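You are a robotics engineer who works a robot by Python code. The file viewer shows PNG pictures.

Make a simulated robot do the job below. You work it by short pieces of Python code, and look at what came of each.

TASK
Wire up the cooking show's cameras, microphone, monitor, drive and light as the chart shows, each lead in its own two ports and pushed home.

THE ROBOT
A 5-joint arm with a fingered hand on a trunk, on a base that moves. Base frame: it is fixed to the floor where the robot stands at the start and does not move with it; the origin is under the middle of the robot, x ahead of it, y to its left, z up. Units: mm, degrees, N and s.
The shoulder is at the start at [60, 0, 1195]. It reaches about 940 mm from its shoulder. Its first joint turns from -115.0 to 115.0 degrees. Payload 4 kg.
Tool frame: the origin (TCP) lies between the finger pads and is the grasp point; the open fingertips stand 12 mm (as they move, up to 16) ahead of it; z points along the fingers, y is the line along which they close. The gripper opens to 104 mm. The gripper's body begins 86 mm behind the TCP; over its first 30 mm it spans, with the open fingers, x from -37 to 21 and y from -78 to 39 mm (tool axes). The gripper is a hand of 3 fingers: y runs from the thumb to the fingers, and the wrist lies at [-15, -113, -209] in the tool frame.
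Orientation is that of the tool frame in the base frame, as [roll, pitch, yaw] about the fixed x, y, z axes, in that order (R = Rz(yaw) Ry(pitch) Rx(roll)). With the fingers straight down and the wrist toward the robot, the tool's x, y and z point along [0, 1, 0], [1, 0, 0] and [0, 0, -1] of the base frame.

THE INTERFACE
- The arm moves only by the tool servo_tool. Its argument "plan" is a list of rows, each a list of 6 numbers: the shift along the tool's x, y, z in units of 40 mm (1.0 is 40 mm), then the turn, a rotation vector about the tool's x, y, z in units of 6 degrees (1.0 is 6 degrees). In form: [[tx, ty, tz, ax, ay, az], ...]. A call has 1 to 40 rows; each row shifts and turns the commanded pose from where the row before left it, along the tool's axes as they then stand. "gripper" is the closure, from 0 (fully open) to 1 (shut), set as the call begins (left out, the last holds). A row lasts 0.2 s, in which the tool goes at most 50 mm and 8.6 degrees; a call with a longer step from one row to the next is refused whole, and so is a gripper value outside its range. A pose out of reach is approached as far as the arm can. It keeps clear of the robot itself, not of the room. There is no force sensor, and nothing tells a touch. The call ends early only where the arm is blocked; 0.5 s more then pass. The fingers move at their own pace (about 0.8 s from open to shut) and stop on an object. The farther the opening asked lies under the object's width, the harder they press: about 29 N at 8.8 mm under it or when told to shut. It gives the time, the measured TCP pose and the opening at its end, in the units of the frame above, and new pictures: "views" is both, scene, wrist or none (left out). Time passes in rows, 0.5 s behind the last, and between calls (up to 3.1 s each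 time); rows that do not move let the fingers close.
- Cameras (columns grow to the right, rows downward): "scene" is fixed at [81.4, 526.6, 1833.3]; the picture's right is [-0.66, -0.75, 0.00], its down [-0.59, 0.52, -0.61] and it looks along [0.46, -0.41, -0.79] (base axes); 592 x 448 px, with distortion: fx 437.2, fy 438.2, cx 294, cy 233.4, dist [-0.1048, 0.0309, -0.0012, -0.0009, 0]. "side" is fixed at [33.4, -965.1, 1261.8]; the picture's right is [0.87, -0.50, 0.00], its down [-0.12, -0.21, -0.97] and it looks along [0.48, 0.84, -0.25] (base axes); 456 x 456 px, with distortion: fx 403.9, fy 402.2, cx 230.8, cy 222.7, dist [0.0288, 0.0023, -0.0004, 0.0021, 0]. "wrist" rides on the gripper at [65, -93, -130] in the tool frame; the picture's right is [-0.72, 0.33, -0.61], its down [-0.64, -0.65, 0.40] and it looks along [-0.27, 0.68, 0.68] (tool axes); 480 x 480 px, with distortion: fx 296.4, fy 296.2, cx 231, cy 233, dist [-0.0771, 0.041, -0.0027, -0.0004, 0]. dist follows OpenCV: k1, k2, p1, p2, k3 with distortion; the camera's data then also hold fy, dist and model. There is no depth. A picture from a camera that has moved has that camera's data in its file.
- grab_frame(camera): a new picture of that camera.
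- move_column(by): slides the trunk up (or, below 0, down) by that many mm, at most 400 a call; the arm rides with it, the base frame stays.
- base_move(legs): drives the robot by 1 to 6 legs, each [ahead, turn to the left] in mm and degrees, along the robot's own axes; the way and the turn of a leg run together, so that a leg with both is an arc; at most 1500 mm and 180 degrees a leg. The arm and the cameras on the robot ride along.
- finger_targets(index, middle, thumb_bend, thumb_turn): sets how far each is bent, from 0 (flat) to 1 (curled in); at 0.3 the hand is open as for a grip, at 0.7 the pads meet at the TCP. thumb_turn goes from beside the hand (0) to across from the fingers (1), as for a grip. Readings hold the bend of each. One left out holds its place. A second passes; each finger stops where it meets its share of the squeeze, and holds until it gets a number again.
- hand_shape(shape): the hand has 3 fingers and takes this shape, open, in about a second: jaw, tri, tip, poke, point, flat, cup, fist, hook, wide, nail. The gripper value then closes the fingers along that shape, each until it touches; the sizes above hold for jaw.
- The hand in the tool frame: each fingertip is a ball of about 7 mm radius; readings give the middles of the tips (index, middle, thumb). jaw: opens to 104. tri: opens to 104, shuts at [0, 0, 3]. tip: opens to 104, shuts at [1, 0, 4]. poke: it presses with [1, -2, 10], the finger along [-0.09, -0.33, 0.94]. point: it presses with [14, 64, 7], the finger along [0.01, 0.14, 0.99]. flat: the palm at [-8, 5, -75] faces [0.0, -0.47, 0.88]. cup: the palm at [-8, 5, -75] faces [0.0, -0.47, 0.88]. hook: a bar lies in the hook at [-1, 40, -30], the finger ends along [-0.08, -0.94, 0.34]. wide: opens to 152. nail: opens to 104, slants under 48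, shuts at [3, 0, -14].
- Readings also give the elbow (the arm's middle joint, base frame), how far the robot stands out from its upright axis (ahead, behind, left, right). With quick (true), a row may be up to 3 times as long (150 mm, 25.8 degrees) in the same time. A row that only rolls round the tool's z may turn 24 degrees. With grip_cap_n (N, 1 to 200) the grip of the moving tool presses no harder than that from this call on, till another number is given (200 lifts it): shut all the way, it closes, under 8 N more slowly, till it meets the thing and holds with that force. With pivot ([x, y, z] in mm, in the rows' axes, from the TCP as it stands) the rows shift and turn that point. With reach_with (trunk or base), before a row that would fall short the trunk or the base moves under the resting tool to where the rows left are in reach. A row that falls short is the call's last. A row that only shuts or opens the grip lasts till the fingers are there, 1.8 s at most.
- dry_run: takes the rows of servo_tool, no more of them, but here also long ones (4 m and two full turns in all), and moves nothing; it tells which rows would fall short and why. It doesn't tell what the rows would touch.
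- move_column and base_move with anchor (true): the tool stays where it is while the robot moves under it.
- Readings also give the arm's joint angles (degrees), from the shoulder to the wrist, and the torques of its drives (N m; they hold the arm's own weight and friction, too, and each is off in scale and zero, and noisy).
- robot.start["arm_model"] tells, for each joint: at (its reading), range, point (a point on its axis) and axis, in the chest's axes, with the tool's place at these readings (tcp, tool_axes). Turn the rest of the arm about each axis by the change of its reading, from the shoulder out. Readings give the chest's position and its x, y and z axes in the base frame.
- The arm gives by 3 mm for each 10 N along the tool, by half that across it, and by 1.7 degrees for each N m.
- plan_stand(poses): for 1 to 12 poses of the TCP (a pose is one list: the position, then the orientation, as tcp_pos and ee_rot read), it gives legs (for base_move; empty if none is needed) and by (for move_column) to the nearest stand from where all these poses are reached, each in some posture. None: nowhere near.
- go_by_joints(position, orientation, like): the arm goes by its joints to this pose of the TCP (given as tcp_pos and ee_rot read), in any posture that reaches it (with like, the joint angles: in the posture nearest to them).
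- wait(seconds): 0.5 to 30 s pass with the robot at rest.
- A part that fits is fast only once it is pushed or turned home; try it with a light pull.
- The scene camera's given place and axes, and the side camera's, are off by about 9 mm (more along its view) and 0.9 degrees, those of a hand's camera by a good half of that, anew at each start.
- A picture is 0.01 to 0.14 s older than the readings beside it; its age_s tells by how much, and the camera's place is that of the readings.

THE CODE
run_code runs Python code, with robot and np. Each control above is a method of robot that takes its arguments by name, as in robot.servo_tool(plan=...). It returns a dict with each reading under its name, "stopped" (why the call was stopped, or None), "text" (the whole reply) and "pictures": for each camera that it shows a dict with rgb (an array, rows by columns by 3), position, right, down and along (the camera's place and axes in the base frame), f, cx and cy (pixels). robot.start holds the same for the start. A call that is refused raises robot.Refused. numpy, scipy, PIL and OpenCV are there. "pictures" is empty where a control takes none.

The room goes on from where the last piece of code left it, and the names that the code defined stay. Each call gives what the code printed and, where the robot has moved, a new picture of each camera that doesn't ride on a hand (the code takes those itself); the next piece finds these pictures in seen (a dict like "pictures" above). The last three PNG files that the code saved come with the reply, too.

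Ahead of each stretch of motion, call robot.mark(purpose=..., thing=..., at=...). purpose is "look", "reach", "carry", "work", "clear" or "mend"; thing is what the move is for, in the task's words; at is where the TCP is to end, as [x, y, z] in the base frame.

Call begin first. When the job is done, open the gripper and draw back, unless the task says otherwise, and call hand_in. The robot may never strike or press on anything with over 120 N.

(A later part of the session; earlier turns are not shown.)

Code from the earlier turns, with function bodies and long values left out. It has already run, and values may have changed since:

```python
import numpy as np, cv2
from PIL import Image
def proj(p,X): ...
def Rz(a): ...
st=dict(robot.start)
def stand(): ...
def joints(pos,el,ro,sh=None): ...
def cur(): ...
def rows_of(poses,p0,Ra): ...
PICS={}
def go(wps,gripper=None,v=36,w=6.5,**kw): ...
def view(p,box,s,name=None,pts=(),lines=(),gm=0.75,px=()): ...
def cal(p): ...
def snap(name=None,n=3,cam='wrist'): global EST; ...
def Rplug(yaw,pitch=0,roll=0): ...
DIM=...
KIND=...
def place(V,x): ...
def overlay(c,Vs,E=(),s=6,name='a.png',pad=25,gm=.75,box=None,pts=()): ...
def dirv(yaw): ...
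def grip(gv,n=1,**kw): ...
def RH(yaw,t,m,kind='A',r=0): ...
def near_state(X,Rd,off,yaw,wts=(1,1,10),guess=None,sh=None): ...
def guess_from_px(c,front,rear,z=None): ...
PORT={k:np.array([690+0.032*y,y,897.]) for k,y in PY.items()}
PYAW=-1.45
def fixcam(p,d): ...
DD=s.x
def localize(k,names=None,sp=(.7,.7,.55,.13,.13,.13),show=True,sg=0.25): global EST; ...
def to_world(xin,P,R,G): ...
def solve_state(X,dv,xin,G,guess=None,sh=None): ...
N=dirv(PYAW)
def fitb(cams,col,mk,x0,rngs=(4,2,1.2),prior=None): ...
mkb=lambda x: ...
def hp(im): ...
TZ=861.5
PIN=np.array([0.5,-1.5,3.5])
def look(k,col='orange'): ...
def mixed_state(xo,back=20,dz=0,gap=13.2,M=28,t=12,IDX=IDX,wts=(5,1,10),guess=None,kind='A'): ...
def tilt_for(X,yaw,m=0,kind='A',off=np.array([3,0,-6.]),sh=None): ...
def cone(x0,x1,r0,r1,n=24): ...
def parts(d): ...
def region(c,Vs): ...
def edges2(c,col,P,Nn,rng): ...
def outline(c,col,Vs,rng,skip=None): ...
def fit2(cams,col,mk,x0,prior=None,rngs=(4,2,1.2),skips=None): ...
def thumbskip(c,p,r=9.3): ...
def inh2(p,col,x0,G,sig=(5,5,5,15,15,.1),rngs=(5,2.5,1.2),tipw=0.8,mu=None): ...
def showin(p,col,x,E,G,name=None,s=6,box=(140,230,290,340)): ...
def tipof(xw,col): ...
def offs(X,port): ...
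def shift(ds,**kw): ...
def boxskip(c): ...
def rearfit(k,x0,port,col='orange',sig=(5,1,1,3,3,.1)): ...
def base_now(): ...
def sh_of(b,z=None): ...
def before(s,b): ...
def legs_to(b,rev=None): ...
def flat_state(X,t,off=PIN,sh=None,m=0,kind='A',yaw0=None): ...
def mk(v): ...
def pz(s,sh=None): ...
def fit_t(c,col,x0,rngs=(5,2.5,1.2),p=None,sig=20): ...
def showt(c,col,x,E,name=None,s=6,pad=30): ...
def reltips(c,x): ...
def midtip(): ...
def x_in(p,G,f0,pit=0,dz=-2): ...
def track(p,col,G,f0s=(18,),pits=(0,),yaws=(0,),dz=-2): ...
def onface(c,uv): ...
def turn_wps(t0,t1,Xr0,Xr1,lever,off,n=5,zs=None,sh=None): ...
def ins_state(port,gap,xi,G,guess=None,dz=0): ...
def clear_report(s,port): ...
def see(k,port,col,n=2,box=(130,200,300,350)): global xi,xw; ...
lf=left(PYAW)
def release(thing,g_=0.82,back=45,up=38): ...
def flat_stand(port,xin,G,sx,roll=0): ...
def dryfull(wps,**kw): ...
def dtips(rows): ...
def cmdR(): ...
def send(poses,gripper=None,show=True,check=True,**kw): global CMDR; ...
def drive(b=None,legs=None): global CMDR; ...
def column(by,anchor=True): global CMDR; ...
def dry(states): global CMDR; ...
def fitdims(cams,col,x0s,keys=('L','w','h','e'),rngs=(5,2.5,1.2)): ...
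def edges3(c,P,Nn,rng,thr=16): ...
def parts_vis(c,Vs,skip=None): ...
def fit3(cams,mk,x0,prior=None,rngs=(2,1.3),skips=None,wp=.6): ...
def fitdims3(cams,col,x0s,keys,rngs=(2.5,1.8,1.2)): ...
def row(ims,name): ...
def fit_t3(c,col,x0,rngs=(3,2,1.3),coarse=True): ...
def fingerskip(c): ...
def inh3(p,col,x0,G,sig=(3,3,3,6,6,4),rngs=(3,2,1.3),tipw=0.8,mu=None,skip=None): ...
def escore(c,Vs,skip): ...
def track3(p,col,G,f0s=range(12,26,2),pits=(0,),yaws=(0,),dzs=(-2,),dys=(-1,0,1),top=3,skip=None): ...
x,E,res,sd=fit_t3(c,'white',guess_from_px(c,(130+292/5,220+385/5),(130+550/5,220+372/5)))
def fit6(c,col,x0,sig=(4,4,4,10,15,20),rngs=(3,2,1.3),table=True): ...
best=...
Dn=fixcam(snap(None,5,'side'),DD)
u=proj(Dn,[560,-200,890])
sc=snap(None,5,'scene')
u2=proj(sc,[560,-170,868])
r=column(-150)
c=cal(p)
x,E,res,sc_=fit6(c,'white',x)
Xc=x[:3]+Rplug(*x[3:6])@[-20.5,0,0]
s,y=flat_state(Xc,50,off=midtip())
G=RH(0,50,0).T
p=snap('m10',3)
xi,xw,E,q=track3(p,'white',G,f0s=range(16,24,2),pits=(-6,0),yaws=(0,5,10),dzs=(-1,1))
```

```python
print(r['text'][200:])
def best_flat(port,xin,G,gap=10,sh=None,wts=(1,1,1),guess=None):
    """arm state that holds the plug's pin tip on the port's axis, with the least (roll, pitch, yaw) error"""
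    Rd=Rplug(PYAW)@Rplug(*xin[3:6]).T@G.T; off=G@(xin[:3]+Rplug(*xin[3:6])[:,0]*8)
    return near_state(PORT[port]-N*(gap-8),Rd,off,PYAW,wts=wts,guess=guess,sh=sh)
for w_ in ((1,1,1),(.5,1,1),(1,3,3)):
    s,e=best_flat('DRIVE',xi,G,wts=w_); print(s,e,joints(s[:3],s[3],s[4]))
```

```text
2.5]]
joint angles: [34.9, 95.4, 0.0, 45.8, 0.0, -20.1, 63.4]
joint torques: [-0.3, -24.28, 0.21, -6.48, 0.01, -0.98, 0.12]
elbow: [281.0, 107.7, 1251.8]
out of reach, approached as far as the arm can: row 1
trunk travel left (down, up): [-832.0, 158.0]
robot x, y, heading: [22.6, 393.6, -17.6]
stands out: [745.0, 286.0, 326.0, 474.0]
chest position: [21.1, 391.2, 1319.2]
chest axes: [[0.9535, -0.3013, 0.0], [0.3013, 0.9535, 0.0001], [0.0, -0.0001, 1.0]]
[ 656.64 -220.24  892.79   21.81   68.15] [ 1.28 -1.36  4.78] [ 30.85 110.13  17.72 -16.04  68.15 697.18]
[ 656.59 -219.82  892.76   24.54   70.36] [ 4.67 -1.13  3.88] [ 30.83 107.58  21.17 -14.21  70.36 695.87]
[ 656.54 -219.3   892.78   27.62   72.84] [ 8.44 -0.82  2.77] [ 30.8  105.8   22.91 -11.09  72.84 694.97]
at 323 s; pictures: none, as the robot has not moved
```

```python
s,e=best_flat('DRIVE',xi,G,gap=30,wts=(.8,1,1)); s0=cur()
go([s0+[3,0,25,0,0],s+[0,0,85,0,0]],v=24,grip_cap_n=14)
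column(-85,anchor=False)
def seef(k,port,col,n=3,box=(130,220,300,350),sig=(3,2,2,4,5,4),multi=False,show=True):
    global xi,xw
    p=snap(k,n); localize(k,show=False); c=cal(p)
    if multi:
        xi,xw,E,q=track3(p,col,G,f0s=np.linalg.norm(xi[:3]-(p['tips'][0]+p['tips'][2])/2@G)+np.array([-2,0,2]),pits=xi[4]+np.array([-5,0,5,10]),yaws=xi[3]+np.array([-4,0,4]),dzs=(-1.5,1))
    else:
        xi,sd,E,res,q=inh3(p,col,xi,G,sig=sig); xw=to_world(xi,c['P'],c['R'],G); print('in hand',xi,res,len(E),'tips',q.ravel(),'\nworld',xw)
    print('front',offs(xw[:3],port),'tip',offs(tipof(xw,col),port),'ports',list(p.get('ports',[])))
    d=DIM[KIND[col]]; hw=np.array([[0,sy*(d['pw']/2+.65),sz*3] for sy,sz in((1,1),(1,-1),(-1,-1),(-1,1),(1,1))])
    im=overlay(c,[place(V,xw) for V in parts(d)],E,s=6,name='a.png' if show else None,box=np.array(box),pts=list(PORT[port]+hw@Rz(PYAW).T))
    return p,c,im
p,c,im=seef('m11','DRIVE','white',multi=True,box=(110,200,290,350))
```

```text
t=325.2 n=9 tcp=[ 636.1 -217.6  978.3] err=[-0.49  1.65  0.39] rot=[-0.08 -0.17  0.08] w=6.2 tips=[1.5, 11.9, 4.1],[-4.3, -16.7, 3.1] q=[31.8, 83.6, 0.0, 57.7, 0.0, -29.3, 68.2] tq=[-0.23, -24.72, 0.43, -6.39, -0.01, -1.19, 0.12]
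column 326.7 [  79.81  373.52 1235.71  -17.54] tcp [635.7, -218.0, 895.0]
in hand [17.49  7.11 -6.37 16.96 -8.08 -3.47] sd [0.19 0.22 0.31 0.52 0.66 1.12] [0.13] 168 50 tips [-18.78 -14.19   0.32 -15.43  13.75  -1.5 ] 
world [ 655.72 -213.59  890.68    9.57    0.16   -8.87]
front [-30.69   2.78  -2.28] tip [-22.83   4.31  -2.26] ports ['DRIVE', 'MON_V', 'MON_P', 'HUB_A', 'HUB_B', 'HUB_C']
at 327 s; pictures: scene, side, a.png
```

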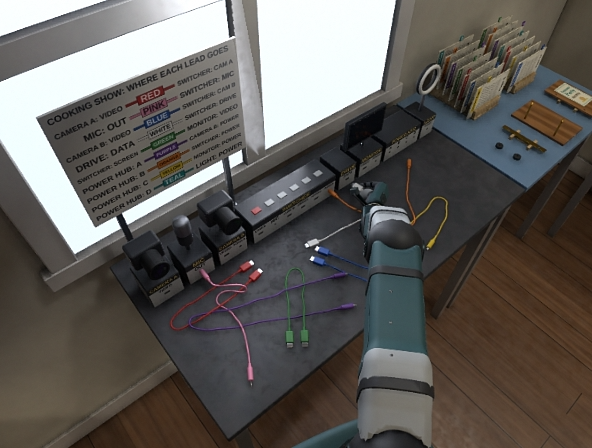

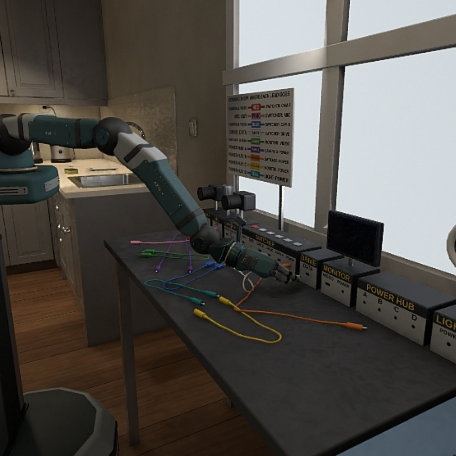

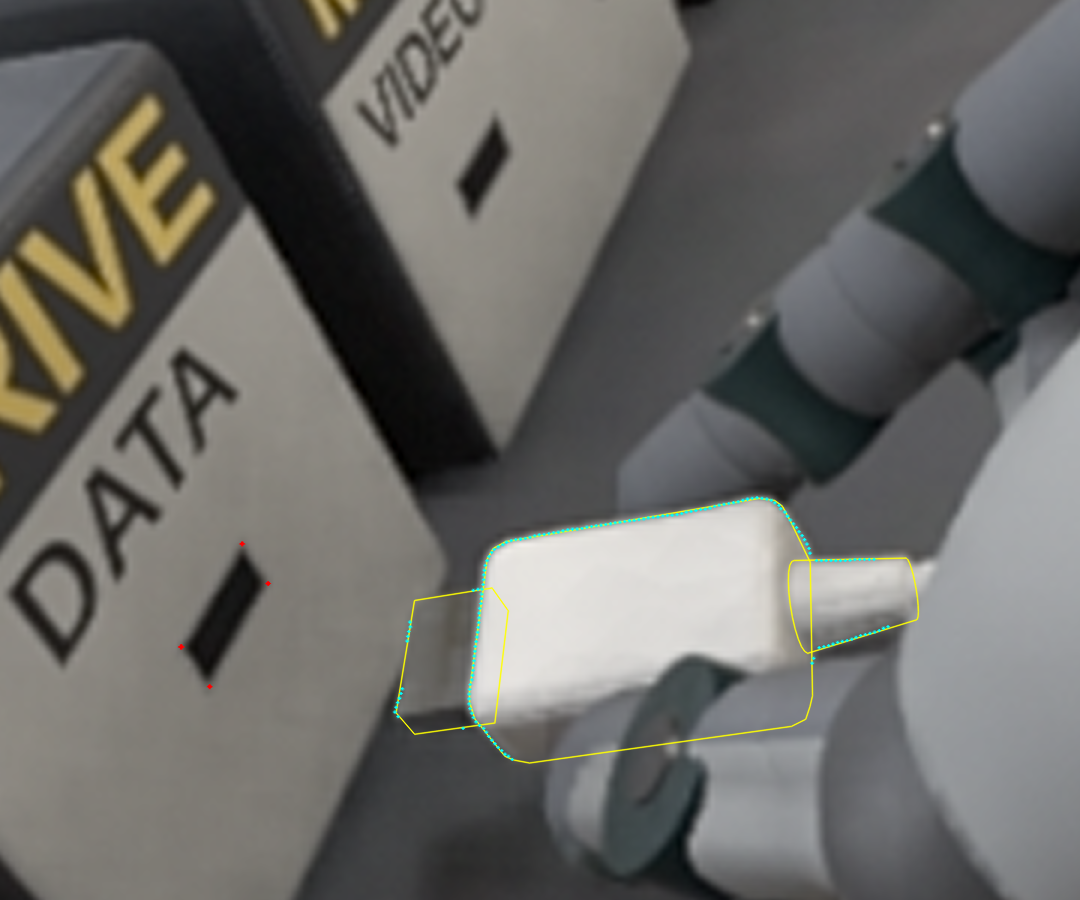

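```python
s,e=best_flat('DRIVE',xi,G,gap=17,wts=(2,1,1)); print(s,e)
go([s],v=10,w=3,grip_cap_n=5)
p,c,im=seef('m12','DRIVE','white',multi=True,box=(130,220,300,350))
s,e=best_flat('DRIVE',xi,G,gap=10,wts=(2,1,1)); print(s,e,np.round(flat_stand('DRIVE',xi,G,stand()[0])))
```

```text
[ 650.04 -221.82  894.99   28.34   76.56] [ 0.68 -3.1   7.62]
t=328.3 n=7 tcp=[ 649.4 -221.3  893.3] err=[-0.64  0.52 -1.69] rot=[-0.09 -0.09  0.08] w=5.8 tips=[2.3, 11.4, 4.8],[-5.9, -15.6, 3.1] q=[31.3, 84.5, 0.0, 52.3, 0.0, -18.6, 76.5] tq=[-0.79, -24.3, 0.31, -7.15, -0.01, -0.91, 0.08]
in hand [17.54  7.76 -6.   18.47 -9.02 -3.27] sd [0.16 0.19 0.29 0.63 0.79 1.18] [0.13] 179 54 tips [-18.33 -14.33   1.01 -15.22  13.59  -2.16] 
world [ 668.63 -216.91  891.26    7.81    2.34    0.27]
front [-17.7   -0.21  -1.7 ] tip [-9.81  1.07 -1.37] ports ['DRIVE', 'MON_V', 'MON_P', 'HUB_A', 'HUB_B', 'HUB_C']
[ 656.9  -222.69  894.03   27.74   77.85] [ 0.78 -3.52  8.9 ] [ 692.  874. 1007.]
at 328 s; pictures: scene, side, a.png
```

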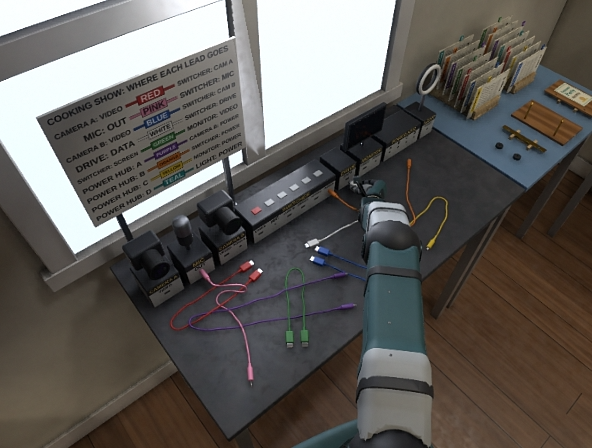

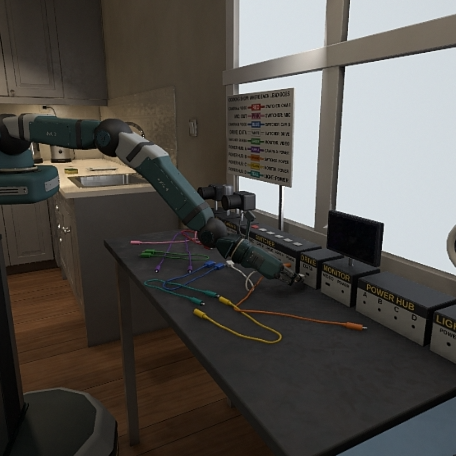

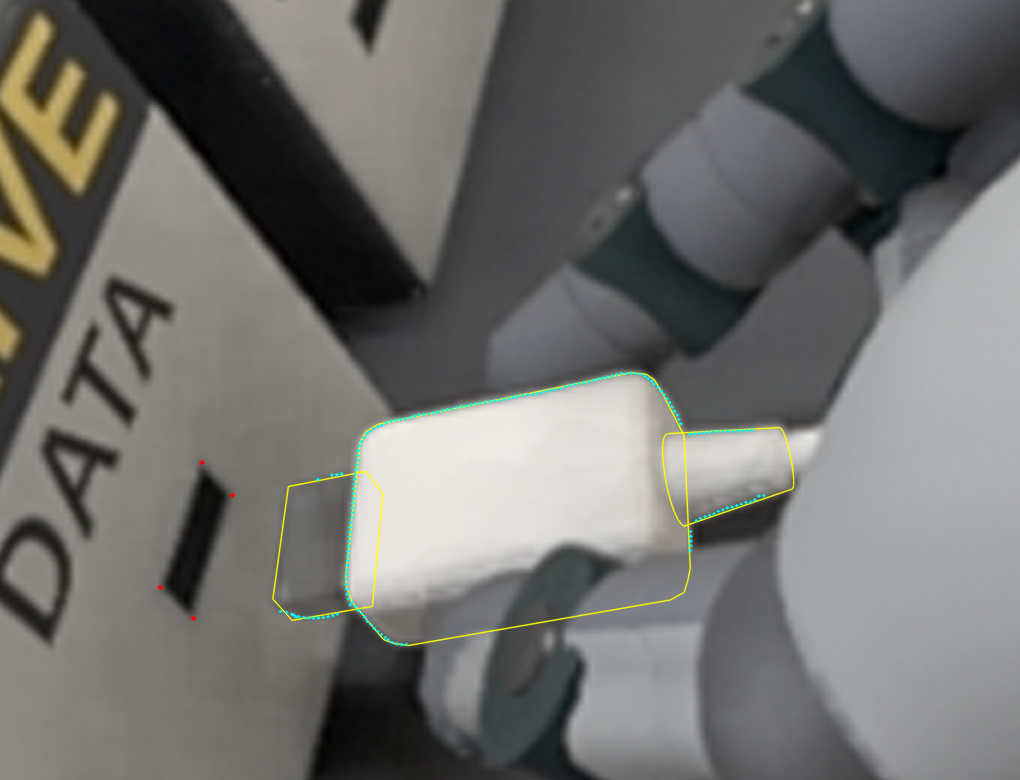

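```python
robot.mark(purpose='work',thing='push white plug into the DRIVE port',at=[668,-218,895])
o=offs(tipof(xw,'white'),'DRIVE'); cr=-(o[1]-.2)*lf-np.array([0,0,o[2]])
shift([cr+N*(d_-o[0]) for d_ in (-7,-4,-2,0,1.5,3)])
xi0=xi.copy(); p,c,im=seef('m13','DRIVE','white')
```

```text
t=329.8 n=6 tcp=[ 659.4 -222.1  894. ] err=[-2.57  0.67 -0.64] rot=[ 0.19 -0.13  0.02] w=4.9 tips=[2.3, 11.4, 4.8],[-7.5, -15.9, 4.1] q=[30.7, 86.1, 0.0, 48.3, 0.0, -16.0, 76.7] tq=[-2.82, -25.87, 0.21, -8.24, -0.03, -1.25, 0.13]
in hand [16.88  7.85 -5.39 18.77 -6.33 -5.68] [0.15] 205 tips [-17.64 -14.59   0.7  -14.56  13.99  -3.25] 
world [ 678.76 -217.51  893.05    8.42    5.13   -1.91]
front [-7.56 -0.56  0.09] tip [0.29 0.81 0.8 ] ports ['MON_V', 'MON_P', 'HUB_A', 'HUB_B']
at 330 s; pictures: scene, side, a.png
```

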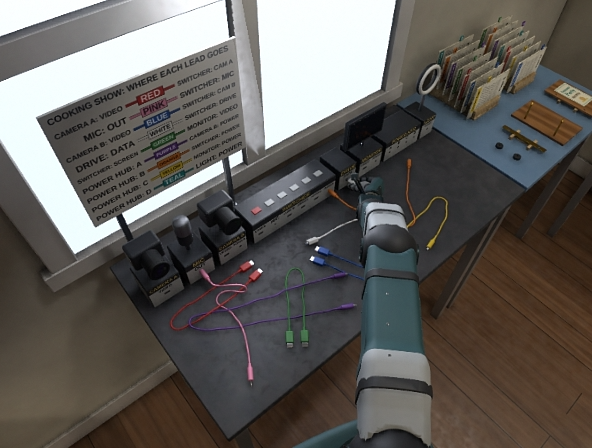

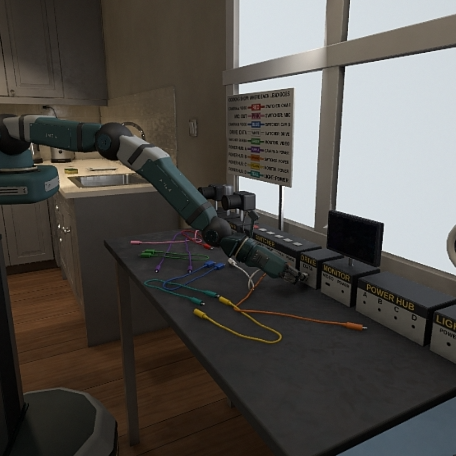

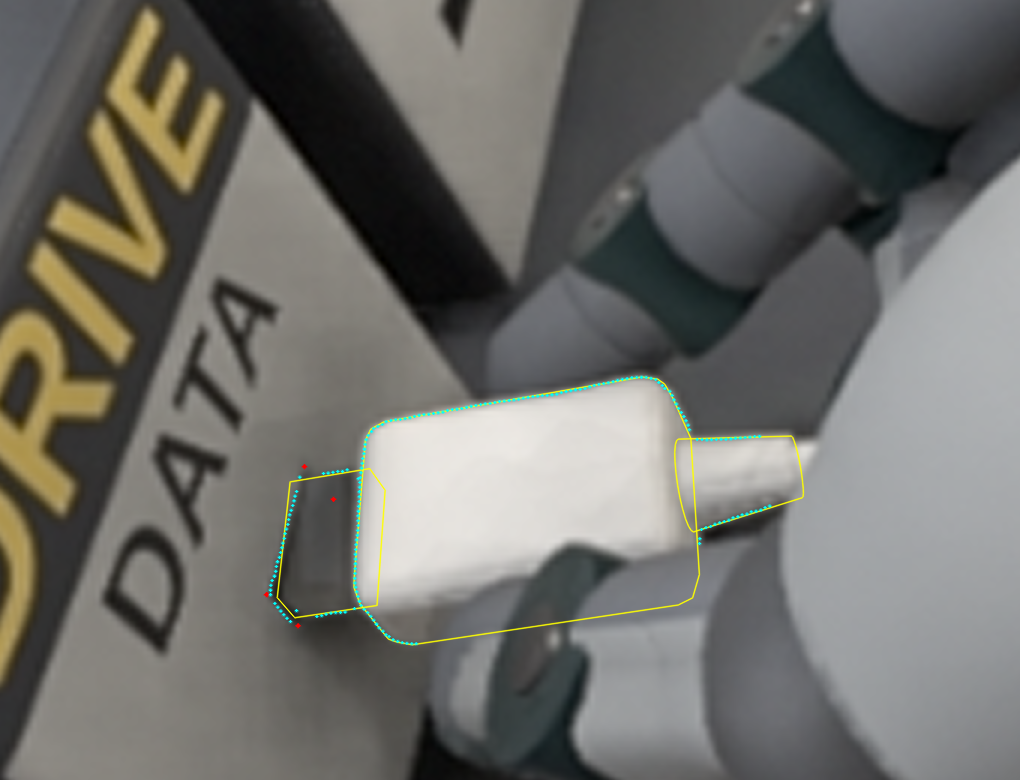

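```python
upv=np.array([0,0,1.])
shift([lf*1.4+upv*.5,lf*2.8+upv*1,lf*4.0+upv*1.3+N*.7,lf*4.2+upv*1.3+N*1.5])
xi=xi+[0,-1.5,0,-5,-2,0]
p,c,im=seef('m14','DRIVE','white',multi=True)
```

```text
t=331.6 n=4 tcp=[ 661.4 -219.7  896.2] err=[-0.3  -1.35  0.38] rot=[ 0.26 -0.03 -0.08] w=5.0 tips=[0.7, 13.4, 4.9],[-6.3, -14.5, 2.9] q=[30.5, 85.8, 0.0, 48.7, 0.0, -15.9, 76.8] tq=[-4.19, -26.81, 0.12, -8.64, 0.0, -1.5, 0.1]
in hand [16.34  4.99 -6.73 13.97 -8.41 -7.16] sd [0.2  0.23 0.34 0.52 0.64 1.2 ] [0.17] 183 52 tips [-16.64 -15.01  -0.17 -15.17  13.78  -0.49] 
world [ 679.69 -217.12  892.21    3.96    2.62   -2.31]
front [-6.64 -0.15 -0.75] tip [ 1.32  0.61 -0.39] ports ['MON_V', 'MON_P', 'HUB_A', 'HUB_B', 'HUB_C']
at 332 s; pictures: scene, side, a.png
```

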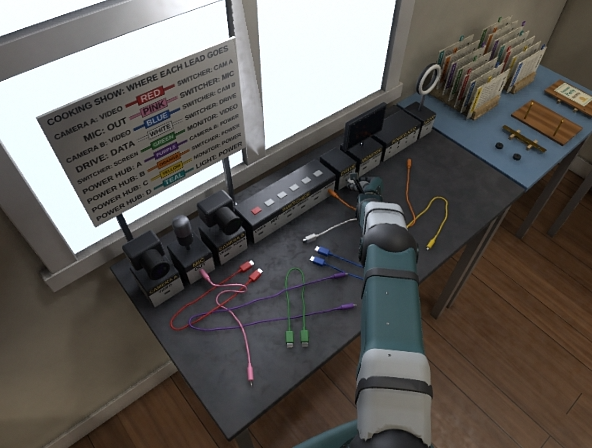

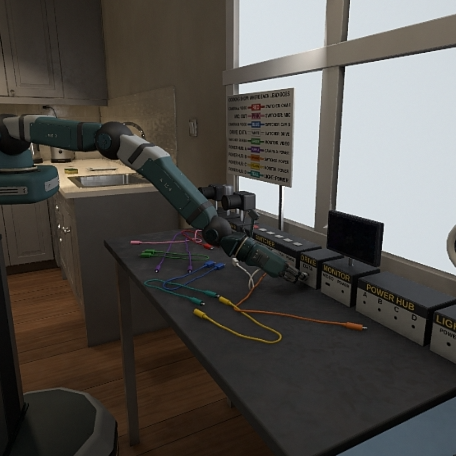

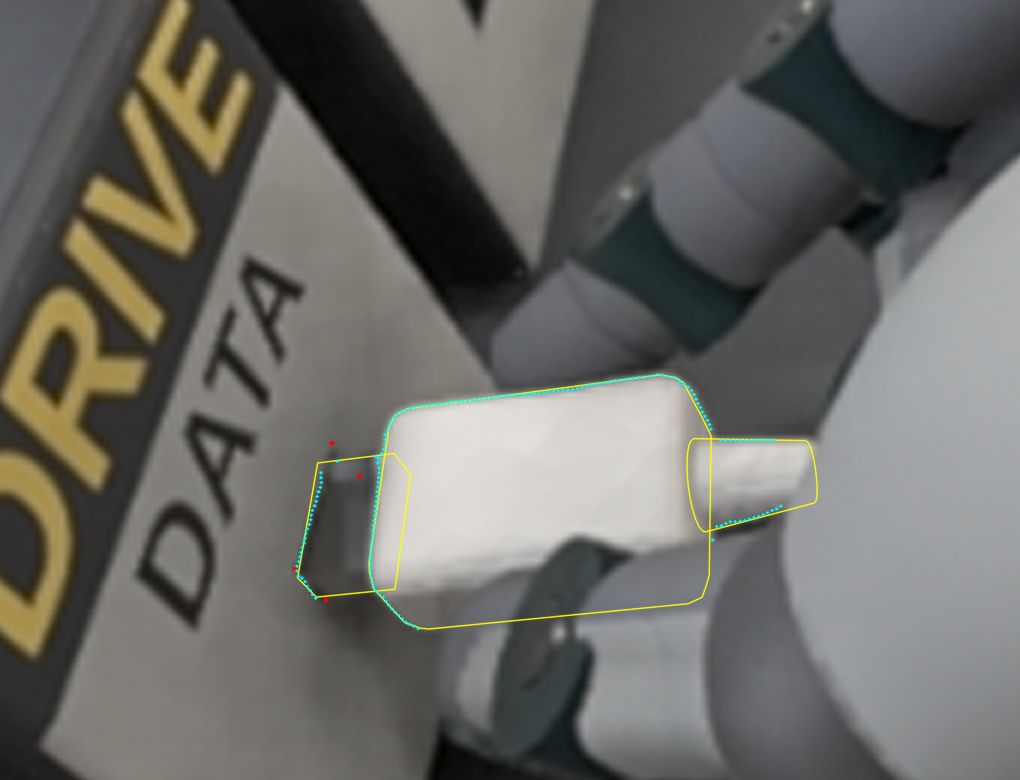

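```python
cr=lf*2.3+upv*.9
shift([cr*.5+N*.5,cr+N*1.5,cr+N*3.2,cr+N*5],grip_cap_n=18)
xi=xi+[-1,-1,0,-3,-1,0]
p,c,im=seef('m15','DRIVE','white',multi=True)
```

```text
t=333.0 n=4 tcp=[ 663.9 -219.2  894.4] err=[-2.95 -1.76 -1.96] rot=[ 0.36  0.26 -0.33] w=5.3 tips=[2.1, 12.2, 4.9],[-7.2, -12.5, 3.3] q=[30.3, 85.7, 0.0, 48.4, 0.0, -15.2, 76.9] tq=[-7.75, -27.57, 0.24, -8.84, -0.01, -1.62, 0.02]
in hand [ 15.06   4.03  -6.55  13.55 -10.63  -8.08] sd [0.17 0.23 0.31 0.6  0.75 1.23] [0.22] 182 53 tips [-14.17 -13.66   0.53 -14.24  12.66  -2.01] 
world [ 680.09 -217.47  892.41    3.85    0.13   -2.74]
front [-6.23 -0.48 -0.55] tip [ 1.73  0.26 -0.54] ports ['MON_V', 'MON_P', 'HUB_A', 'HUB_B', 'HUB_C']
at 333 s; pictures: scene, side, a.png
```

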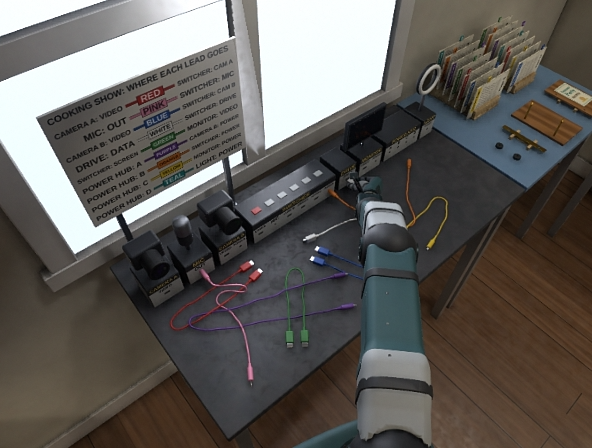

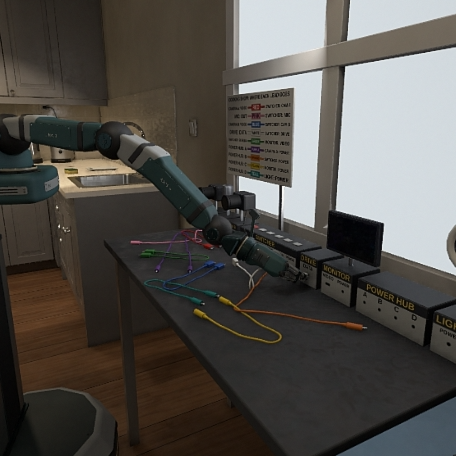

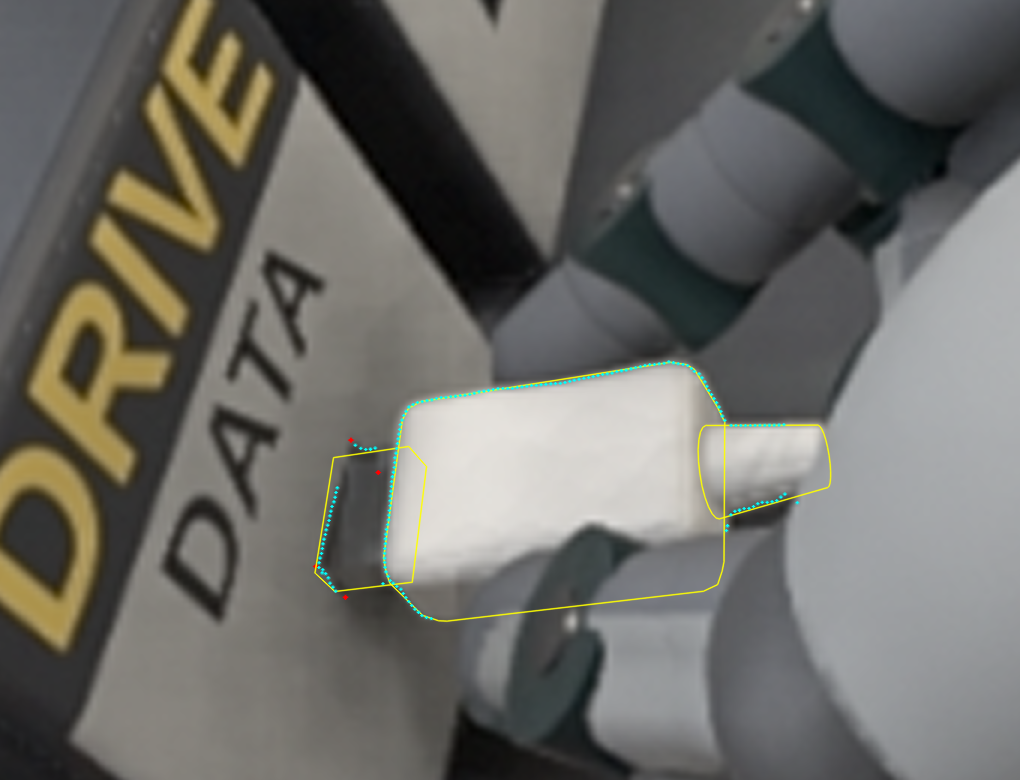

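```python
shift([lf*1.2+upv*.2,lf*2.4+upv*.4,lf*3.4+upv*.5],grip_cap_n=18)
xi=xi+[0,-1,0,-3,0,0]
p,c,im=seef('m16','DRIVE','white',multi=True)
view(c,(150,255,230,315),14,'b.png',gm=.55)
```

```text
t=333.8 n=3 tcp=[ 663.4 -216.9  896. ] err=[-0.33 -1.   -0.38] rot=[-0.16 -0.18 -0.23] w=5.9 tips=[0.1, 14.1, 5.3],[-6.9, -12.4, 1.7] q=[30.2, 85.3, 0.0, 49.2, 0.0, -15.6, 77.0] tq=[-9.33, -26.56, 0.26, -7.63, -0.02, -1.34, -0.02]
in hand [ 14.88   2.81  -6.48  13.52 -10.96  -6.12] sd [0.16 0.22 0.3  0.63 0.77 1.24] [0.19] 179 52 tips [-14.75 -13.89  -1.13 -15.02  13.76  -1.34] 
world [ 680.06 -217.    893.17    3.91   -0.03   -0.79]
front [-6.27 -0.01  0.21] tip [1.7  0.74 0.21] ports ['MON_V', 'MON_P', 'HUB_A', 'HUB_B', 'HUB_C']
at 334 s; pictures: scene, side, a.png, b.png
```

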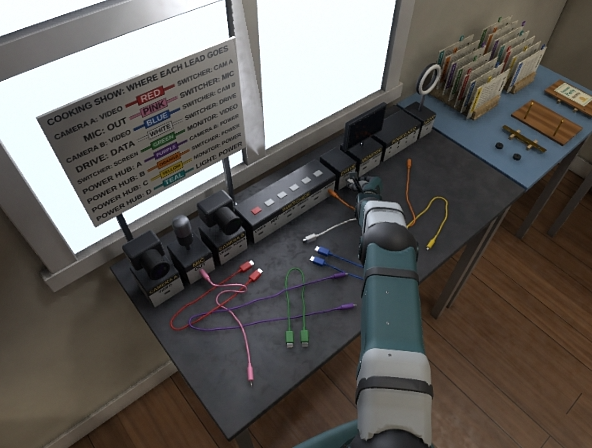

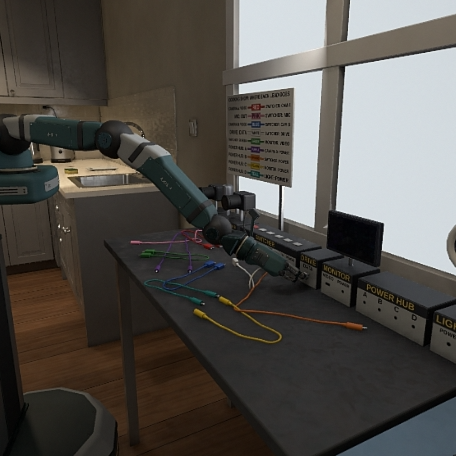

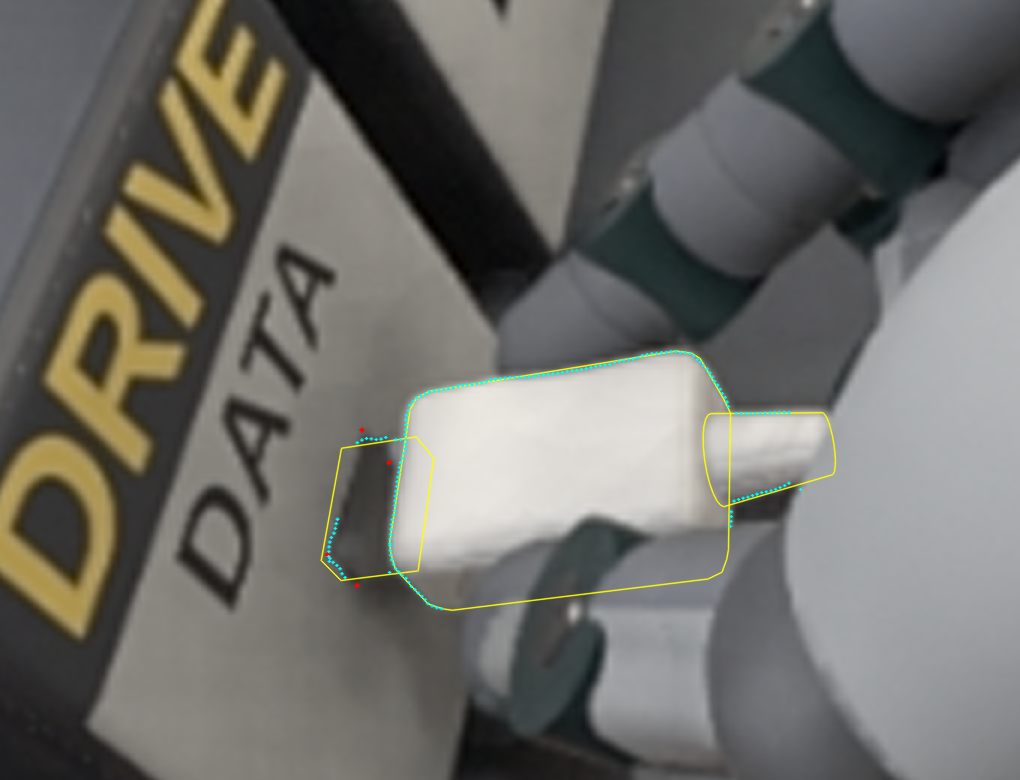

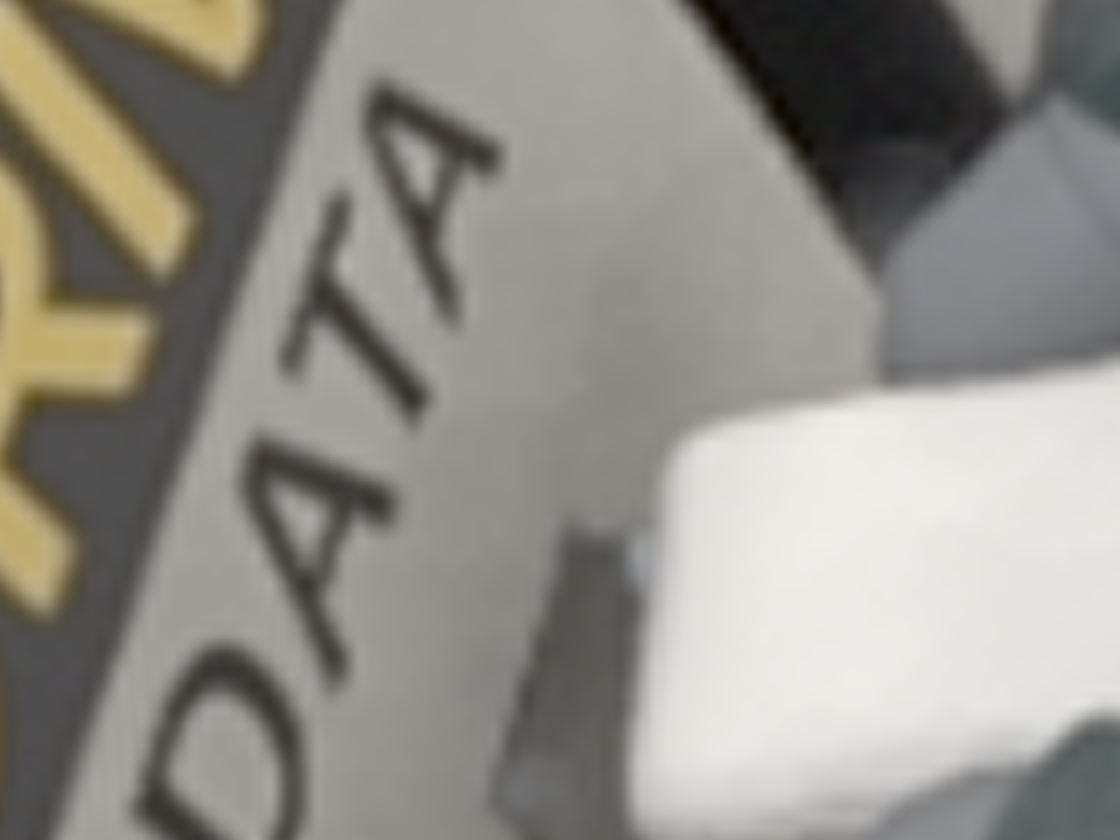

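```python
shift([-lf*2-N*1.5,-lf*3.6-N*3,-lf*3.6-N*3],grip_cap_n=200)
p,c,im=seef('m17','DRIVE','white',multi=True)
```

```text
t=334.7 n=3 tcp=[ 663.4 -217.8  897.3] err=[2.5  3.4  0.57] rot=[0.09 0.11 0.27] w=5.4 tips=[1.5, 12.7, 5.0],[-6.9, -12.4, 1.7] q=[30.4, 85.4, 0.0, 48.9, 0.0, -15.2, 77.0] tq=[-4.78, -25.97, 0.29, -8.03, -0.01, -1.21, 0.01]
in hand [ 15.06   3.24  -7.5   13.83 -11.39  -5.11] sd [0.19 0.26 0.35 0.68 0.83 1.26] [0.22] 177 51 tips [-14.59 -13.2    1.44 -15.4   13.37  -0.77] 
world [ 680.3  -217.28  892.85    4.18   -0.52    0.38]
front [-6.03 -0.29 -0.11] tip [ 1.94  0.5  -0.18] ports ['MON_V', 'MON_P', 'HUB_A', 'HUB_B', 'HUB_C']
at 335 s; pictures: scene, side, a.png
```

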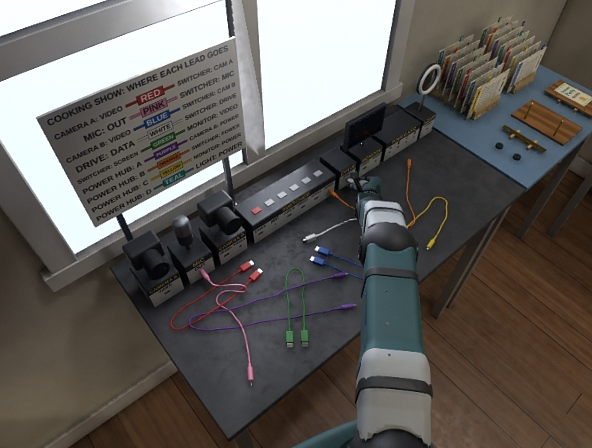

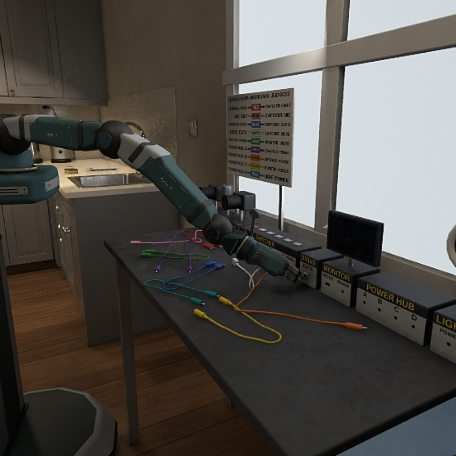

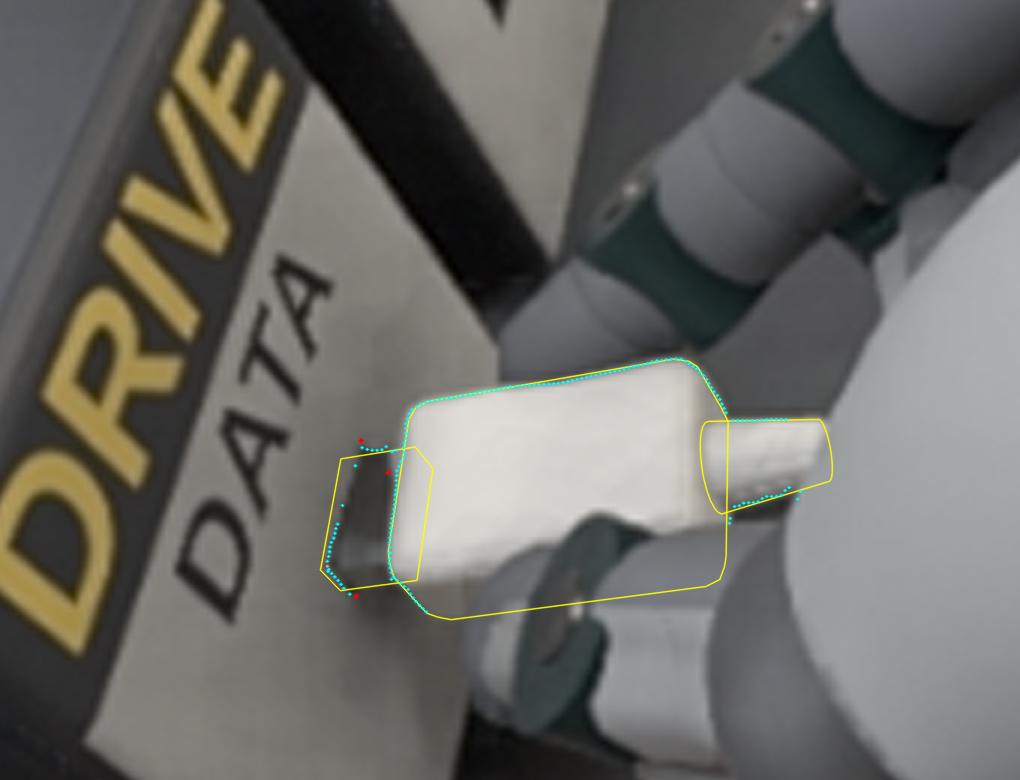

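```python
p=PICS['m17']; c=cal(p); Ps=parts(DIM['usb']); fs=fingerskip(c); ims=[]
for yw in (PYAW,PYAW+2.7,PYAW+5.5):
    x0=np.r_[xw[:3],yw,0,0]
    x_,sd,E,res=fit3([c],lambda x:[[place(V,x) for V in Ps]],x0,prior=lambda x:(x-x0)/[3,1,1,.05,1.5,1.5],rngs=(3,2,1.3),skips=[fs],wp=0.01)
    print(x_,offs(x_[:3],'DRIVE'),res); ims.append(overlay(c,[place(V,x_) for V in Ps],E[0],s=7,name=None,box=np.array([175,268,272,332])))
sc=snap(None,8,'scene'); Dn=fixcam(snap(None,8,'side'),DD); u=proj(Dn,PORT['DRIVE']); ims.append(view(Dn,(u[0]-28,u[1]-16,u[0]+20.5,u[1]+16),14,gm=.55)[:448,:679])
Image.fromarray(np.vstack([np.hstack(ims[:2]),np.hstack([ims[2],np.pad(ims[3],((0,448-ims[3].shape[0]),(0,679-ims[3].shape[1]),(0,0)))])])).save('a.png')
```

```text
[ 679.31 -217.2   893.71   -1.43   -4.47   -2.43] [-7.01 -0.23  0.75] [0.43]
[ 679.99 -217.45  892.78    1.27   -3.83   -1.29] [-6.33 -0.47 -0.18] [0.31]
[ 680.26 -217.2   892.96    4.06   -0.66   -0.11] [-6.07 -0.21 -0.  ] [0.21]
at 335 s; pictures: a.png
```

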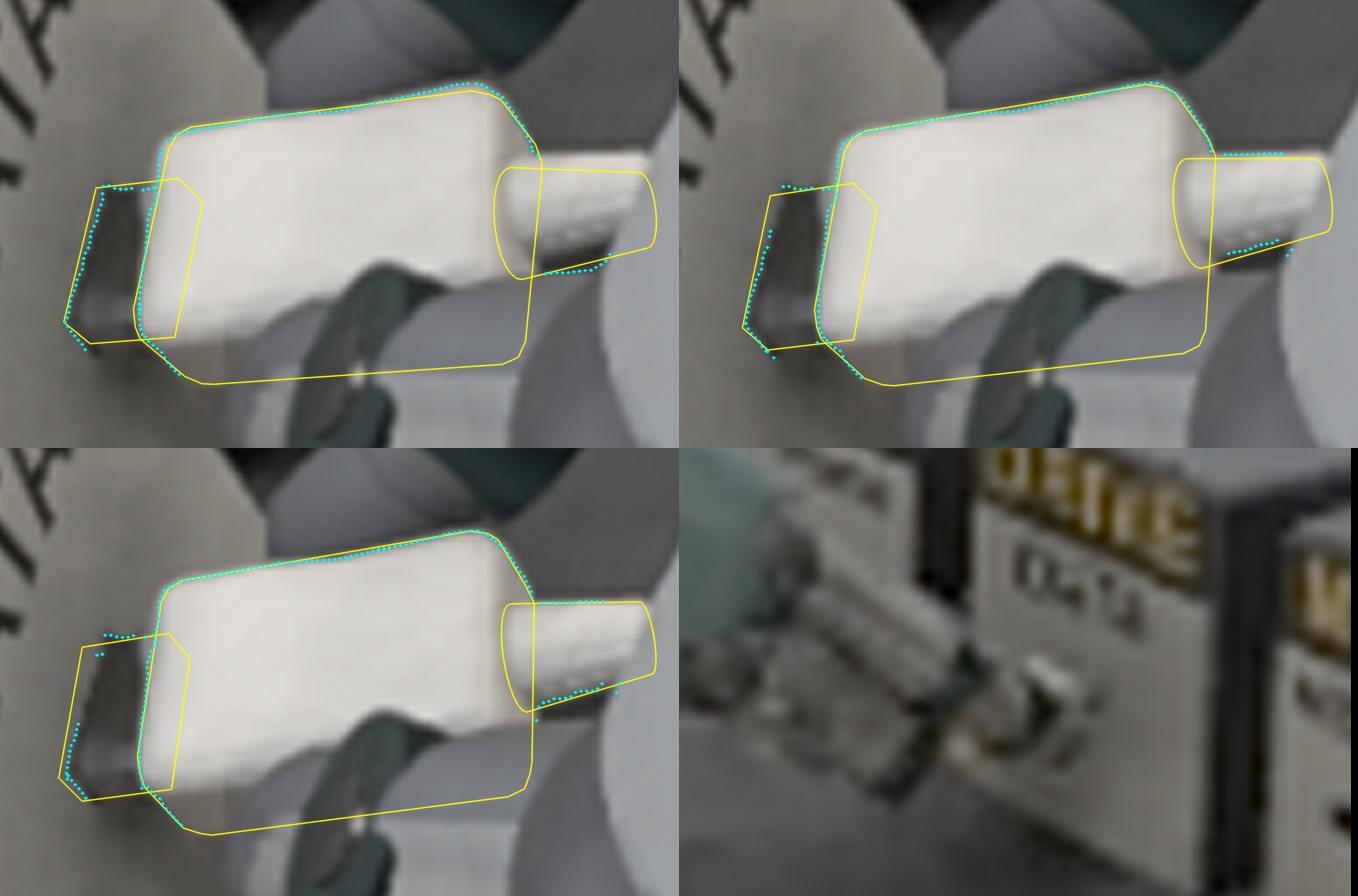

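```python
import inspect
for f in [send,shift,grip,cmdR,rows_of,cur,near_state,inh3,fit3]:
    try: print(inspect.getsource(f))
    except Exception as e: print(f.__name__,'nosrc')
print(KIND)
p,c,im=seef('m18','DRIVE','white')
Image.fromarray(p['rgb']).resize((960,960),Image.LANCZOS).save('b.png')
print(st['joint torques'],st['joints'] if 'joints' in st else st.keys())
```

```text
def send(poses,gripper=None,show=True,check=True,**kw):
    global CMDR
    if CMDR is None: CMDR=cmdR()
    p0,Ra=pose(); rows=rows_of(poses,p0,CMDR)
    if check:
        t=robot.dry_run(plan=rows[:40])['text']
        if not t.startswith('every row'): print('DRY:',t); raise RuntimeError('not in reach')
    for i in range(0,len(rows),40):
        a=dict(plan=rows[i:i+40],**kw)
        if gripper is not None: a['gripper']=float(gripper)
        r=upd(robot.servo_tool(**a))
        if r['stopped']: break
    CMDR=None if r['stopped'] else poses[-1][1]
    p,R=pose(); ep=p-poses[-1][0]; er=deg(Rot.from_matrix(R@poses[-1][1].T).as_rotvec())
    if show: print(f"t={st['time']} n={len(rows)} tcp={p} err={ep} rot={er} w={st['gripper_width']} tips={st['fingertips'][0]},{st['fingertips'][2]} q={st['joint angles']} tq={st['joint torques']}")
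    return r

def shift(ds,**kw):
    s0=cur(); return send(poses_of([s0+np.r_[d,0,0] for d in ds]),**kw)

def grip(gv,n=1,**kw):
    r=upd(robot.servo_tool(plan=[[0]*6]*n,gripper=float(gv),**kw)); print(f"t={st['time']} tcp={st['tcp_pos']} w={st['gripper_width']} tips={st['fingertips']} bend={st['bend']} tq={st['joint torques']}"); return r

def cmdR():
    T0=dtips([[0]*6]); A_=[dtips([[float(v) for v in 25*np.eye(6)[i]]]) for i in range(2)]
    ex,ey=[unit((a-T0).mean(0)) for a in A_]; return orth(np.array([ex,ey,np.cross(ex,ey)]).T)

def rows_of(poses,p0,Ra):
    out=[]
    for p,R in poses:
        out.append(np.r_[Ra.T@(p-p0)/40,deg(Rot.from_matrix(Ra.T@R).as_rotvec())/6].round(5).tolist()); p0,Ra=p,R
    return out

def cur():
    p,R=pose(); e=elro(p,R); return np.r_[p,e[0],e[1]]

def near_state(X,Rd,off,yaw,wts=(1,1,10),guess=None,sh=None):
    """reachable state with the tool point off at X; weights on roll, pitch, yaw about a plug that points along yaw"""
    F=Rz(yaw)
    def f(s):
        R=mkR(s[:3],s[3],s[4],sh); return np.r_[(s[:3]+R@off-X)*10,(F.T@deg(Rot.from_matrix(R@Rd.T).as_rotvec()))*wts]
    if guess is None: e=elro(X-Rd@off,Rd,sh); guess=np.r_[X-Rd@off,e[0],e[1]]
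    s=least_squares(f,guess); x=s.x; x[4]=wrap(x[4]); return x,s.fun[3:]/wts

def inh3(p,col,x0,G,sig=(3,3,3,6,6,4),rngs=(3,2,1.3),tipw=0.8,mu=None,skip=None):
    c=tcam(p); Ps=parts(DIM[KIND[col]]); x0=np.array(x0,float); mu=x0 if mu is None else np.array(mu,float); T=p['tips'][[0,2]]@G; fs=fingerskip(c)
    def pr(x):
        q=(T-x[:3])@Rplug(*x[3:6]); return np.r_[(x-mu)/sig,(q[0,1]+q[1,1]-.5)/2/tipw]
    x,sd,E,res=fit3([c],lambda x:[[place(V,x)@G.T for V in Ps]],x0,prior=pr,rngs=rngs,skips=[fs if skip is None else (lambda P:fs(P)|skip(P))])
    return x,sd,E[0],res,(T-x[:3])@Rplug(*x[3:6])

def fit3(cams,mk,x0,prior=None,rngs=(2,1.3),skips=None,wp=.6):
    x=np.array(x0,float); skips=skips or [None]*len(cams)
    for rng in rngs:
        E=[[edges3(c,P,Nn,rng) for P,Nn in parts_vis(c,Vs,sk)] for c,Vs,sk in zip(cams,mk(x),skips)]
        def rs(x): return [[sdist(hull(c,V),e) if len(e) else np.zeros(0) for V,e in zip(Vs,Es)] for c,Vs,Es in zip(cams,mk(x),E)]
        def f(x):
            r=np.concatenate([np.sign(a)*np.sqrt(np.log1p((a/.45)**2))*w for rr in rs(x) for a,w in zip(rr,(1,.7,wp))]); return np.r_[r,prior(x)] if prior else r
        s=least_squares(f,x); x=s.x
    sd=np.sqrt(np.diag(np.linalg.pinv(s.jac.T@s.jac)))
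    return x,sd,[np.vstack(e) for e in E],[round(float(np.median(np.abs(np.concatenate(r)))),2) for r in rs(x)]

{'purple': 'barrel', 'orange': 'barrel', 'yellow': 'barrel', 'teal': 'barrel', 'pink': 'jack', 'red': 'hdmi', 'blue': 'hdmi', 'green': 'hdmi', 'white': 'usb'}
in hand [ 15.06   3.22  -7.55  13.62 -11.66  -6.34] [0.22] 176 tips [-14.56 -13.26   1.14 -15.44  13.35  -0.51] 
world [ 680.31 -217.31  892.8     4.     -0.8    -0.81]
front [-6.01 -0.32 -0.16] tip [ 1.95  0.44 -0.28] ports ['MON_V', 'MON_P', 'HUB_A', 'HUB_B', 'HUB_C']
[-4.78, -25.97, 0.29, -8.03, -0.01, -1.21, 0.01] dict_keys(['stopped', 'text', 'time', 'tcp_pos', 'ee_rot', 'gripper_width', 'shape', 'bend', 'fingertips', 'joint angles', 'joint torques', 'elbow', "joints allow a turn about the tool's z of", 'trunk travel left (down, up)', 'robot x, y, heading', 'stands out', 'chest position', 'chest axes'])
at 335 s; pictures: a.png, b.png
```

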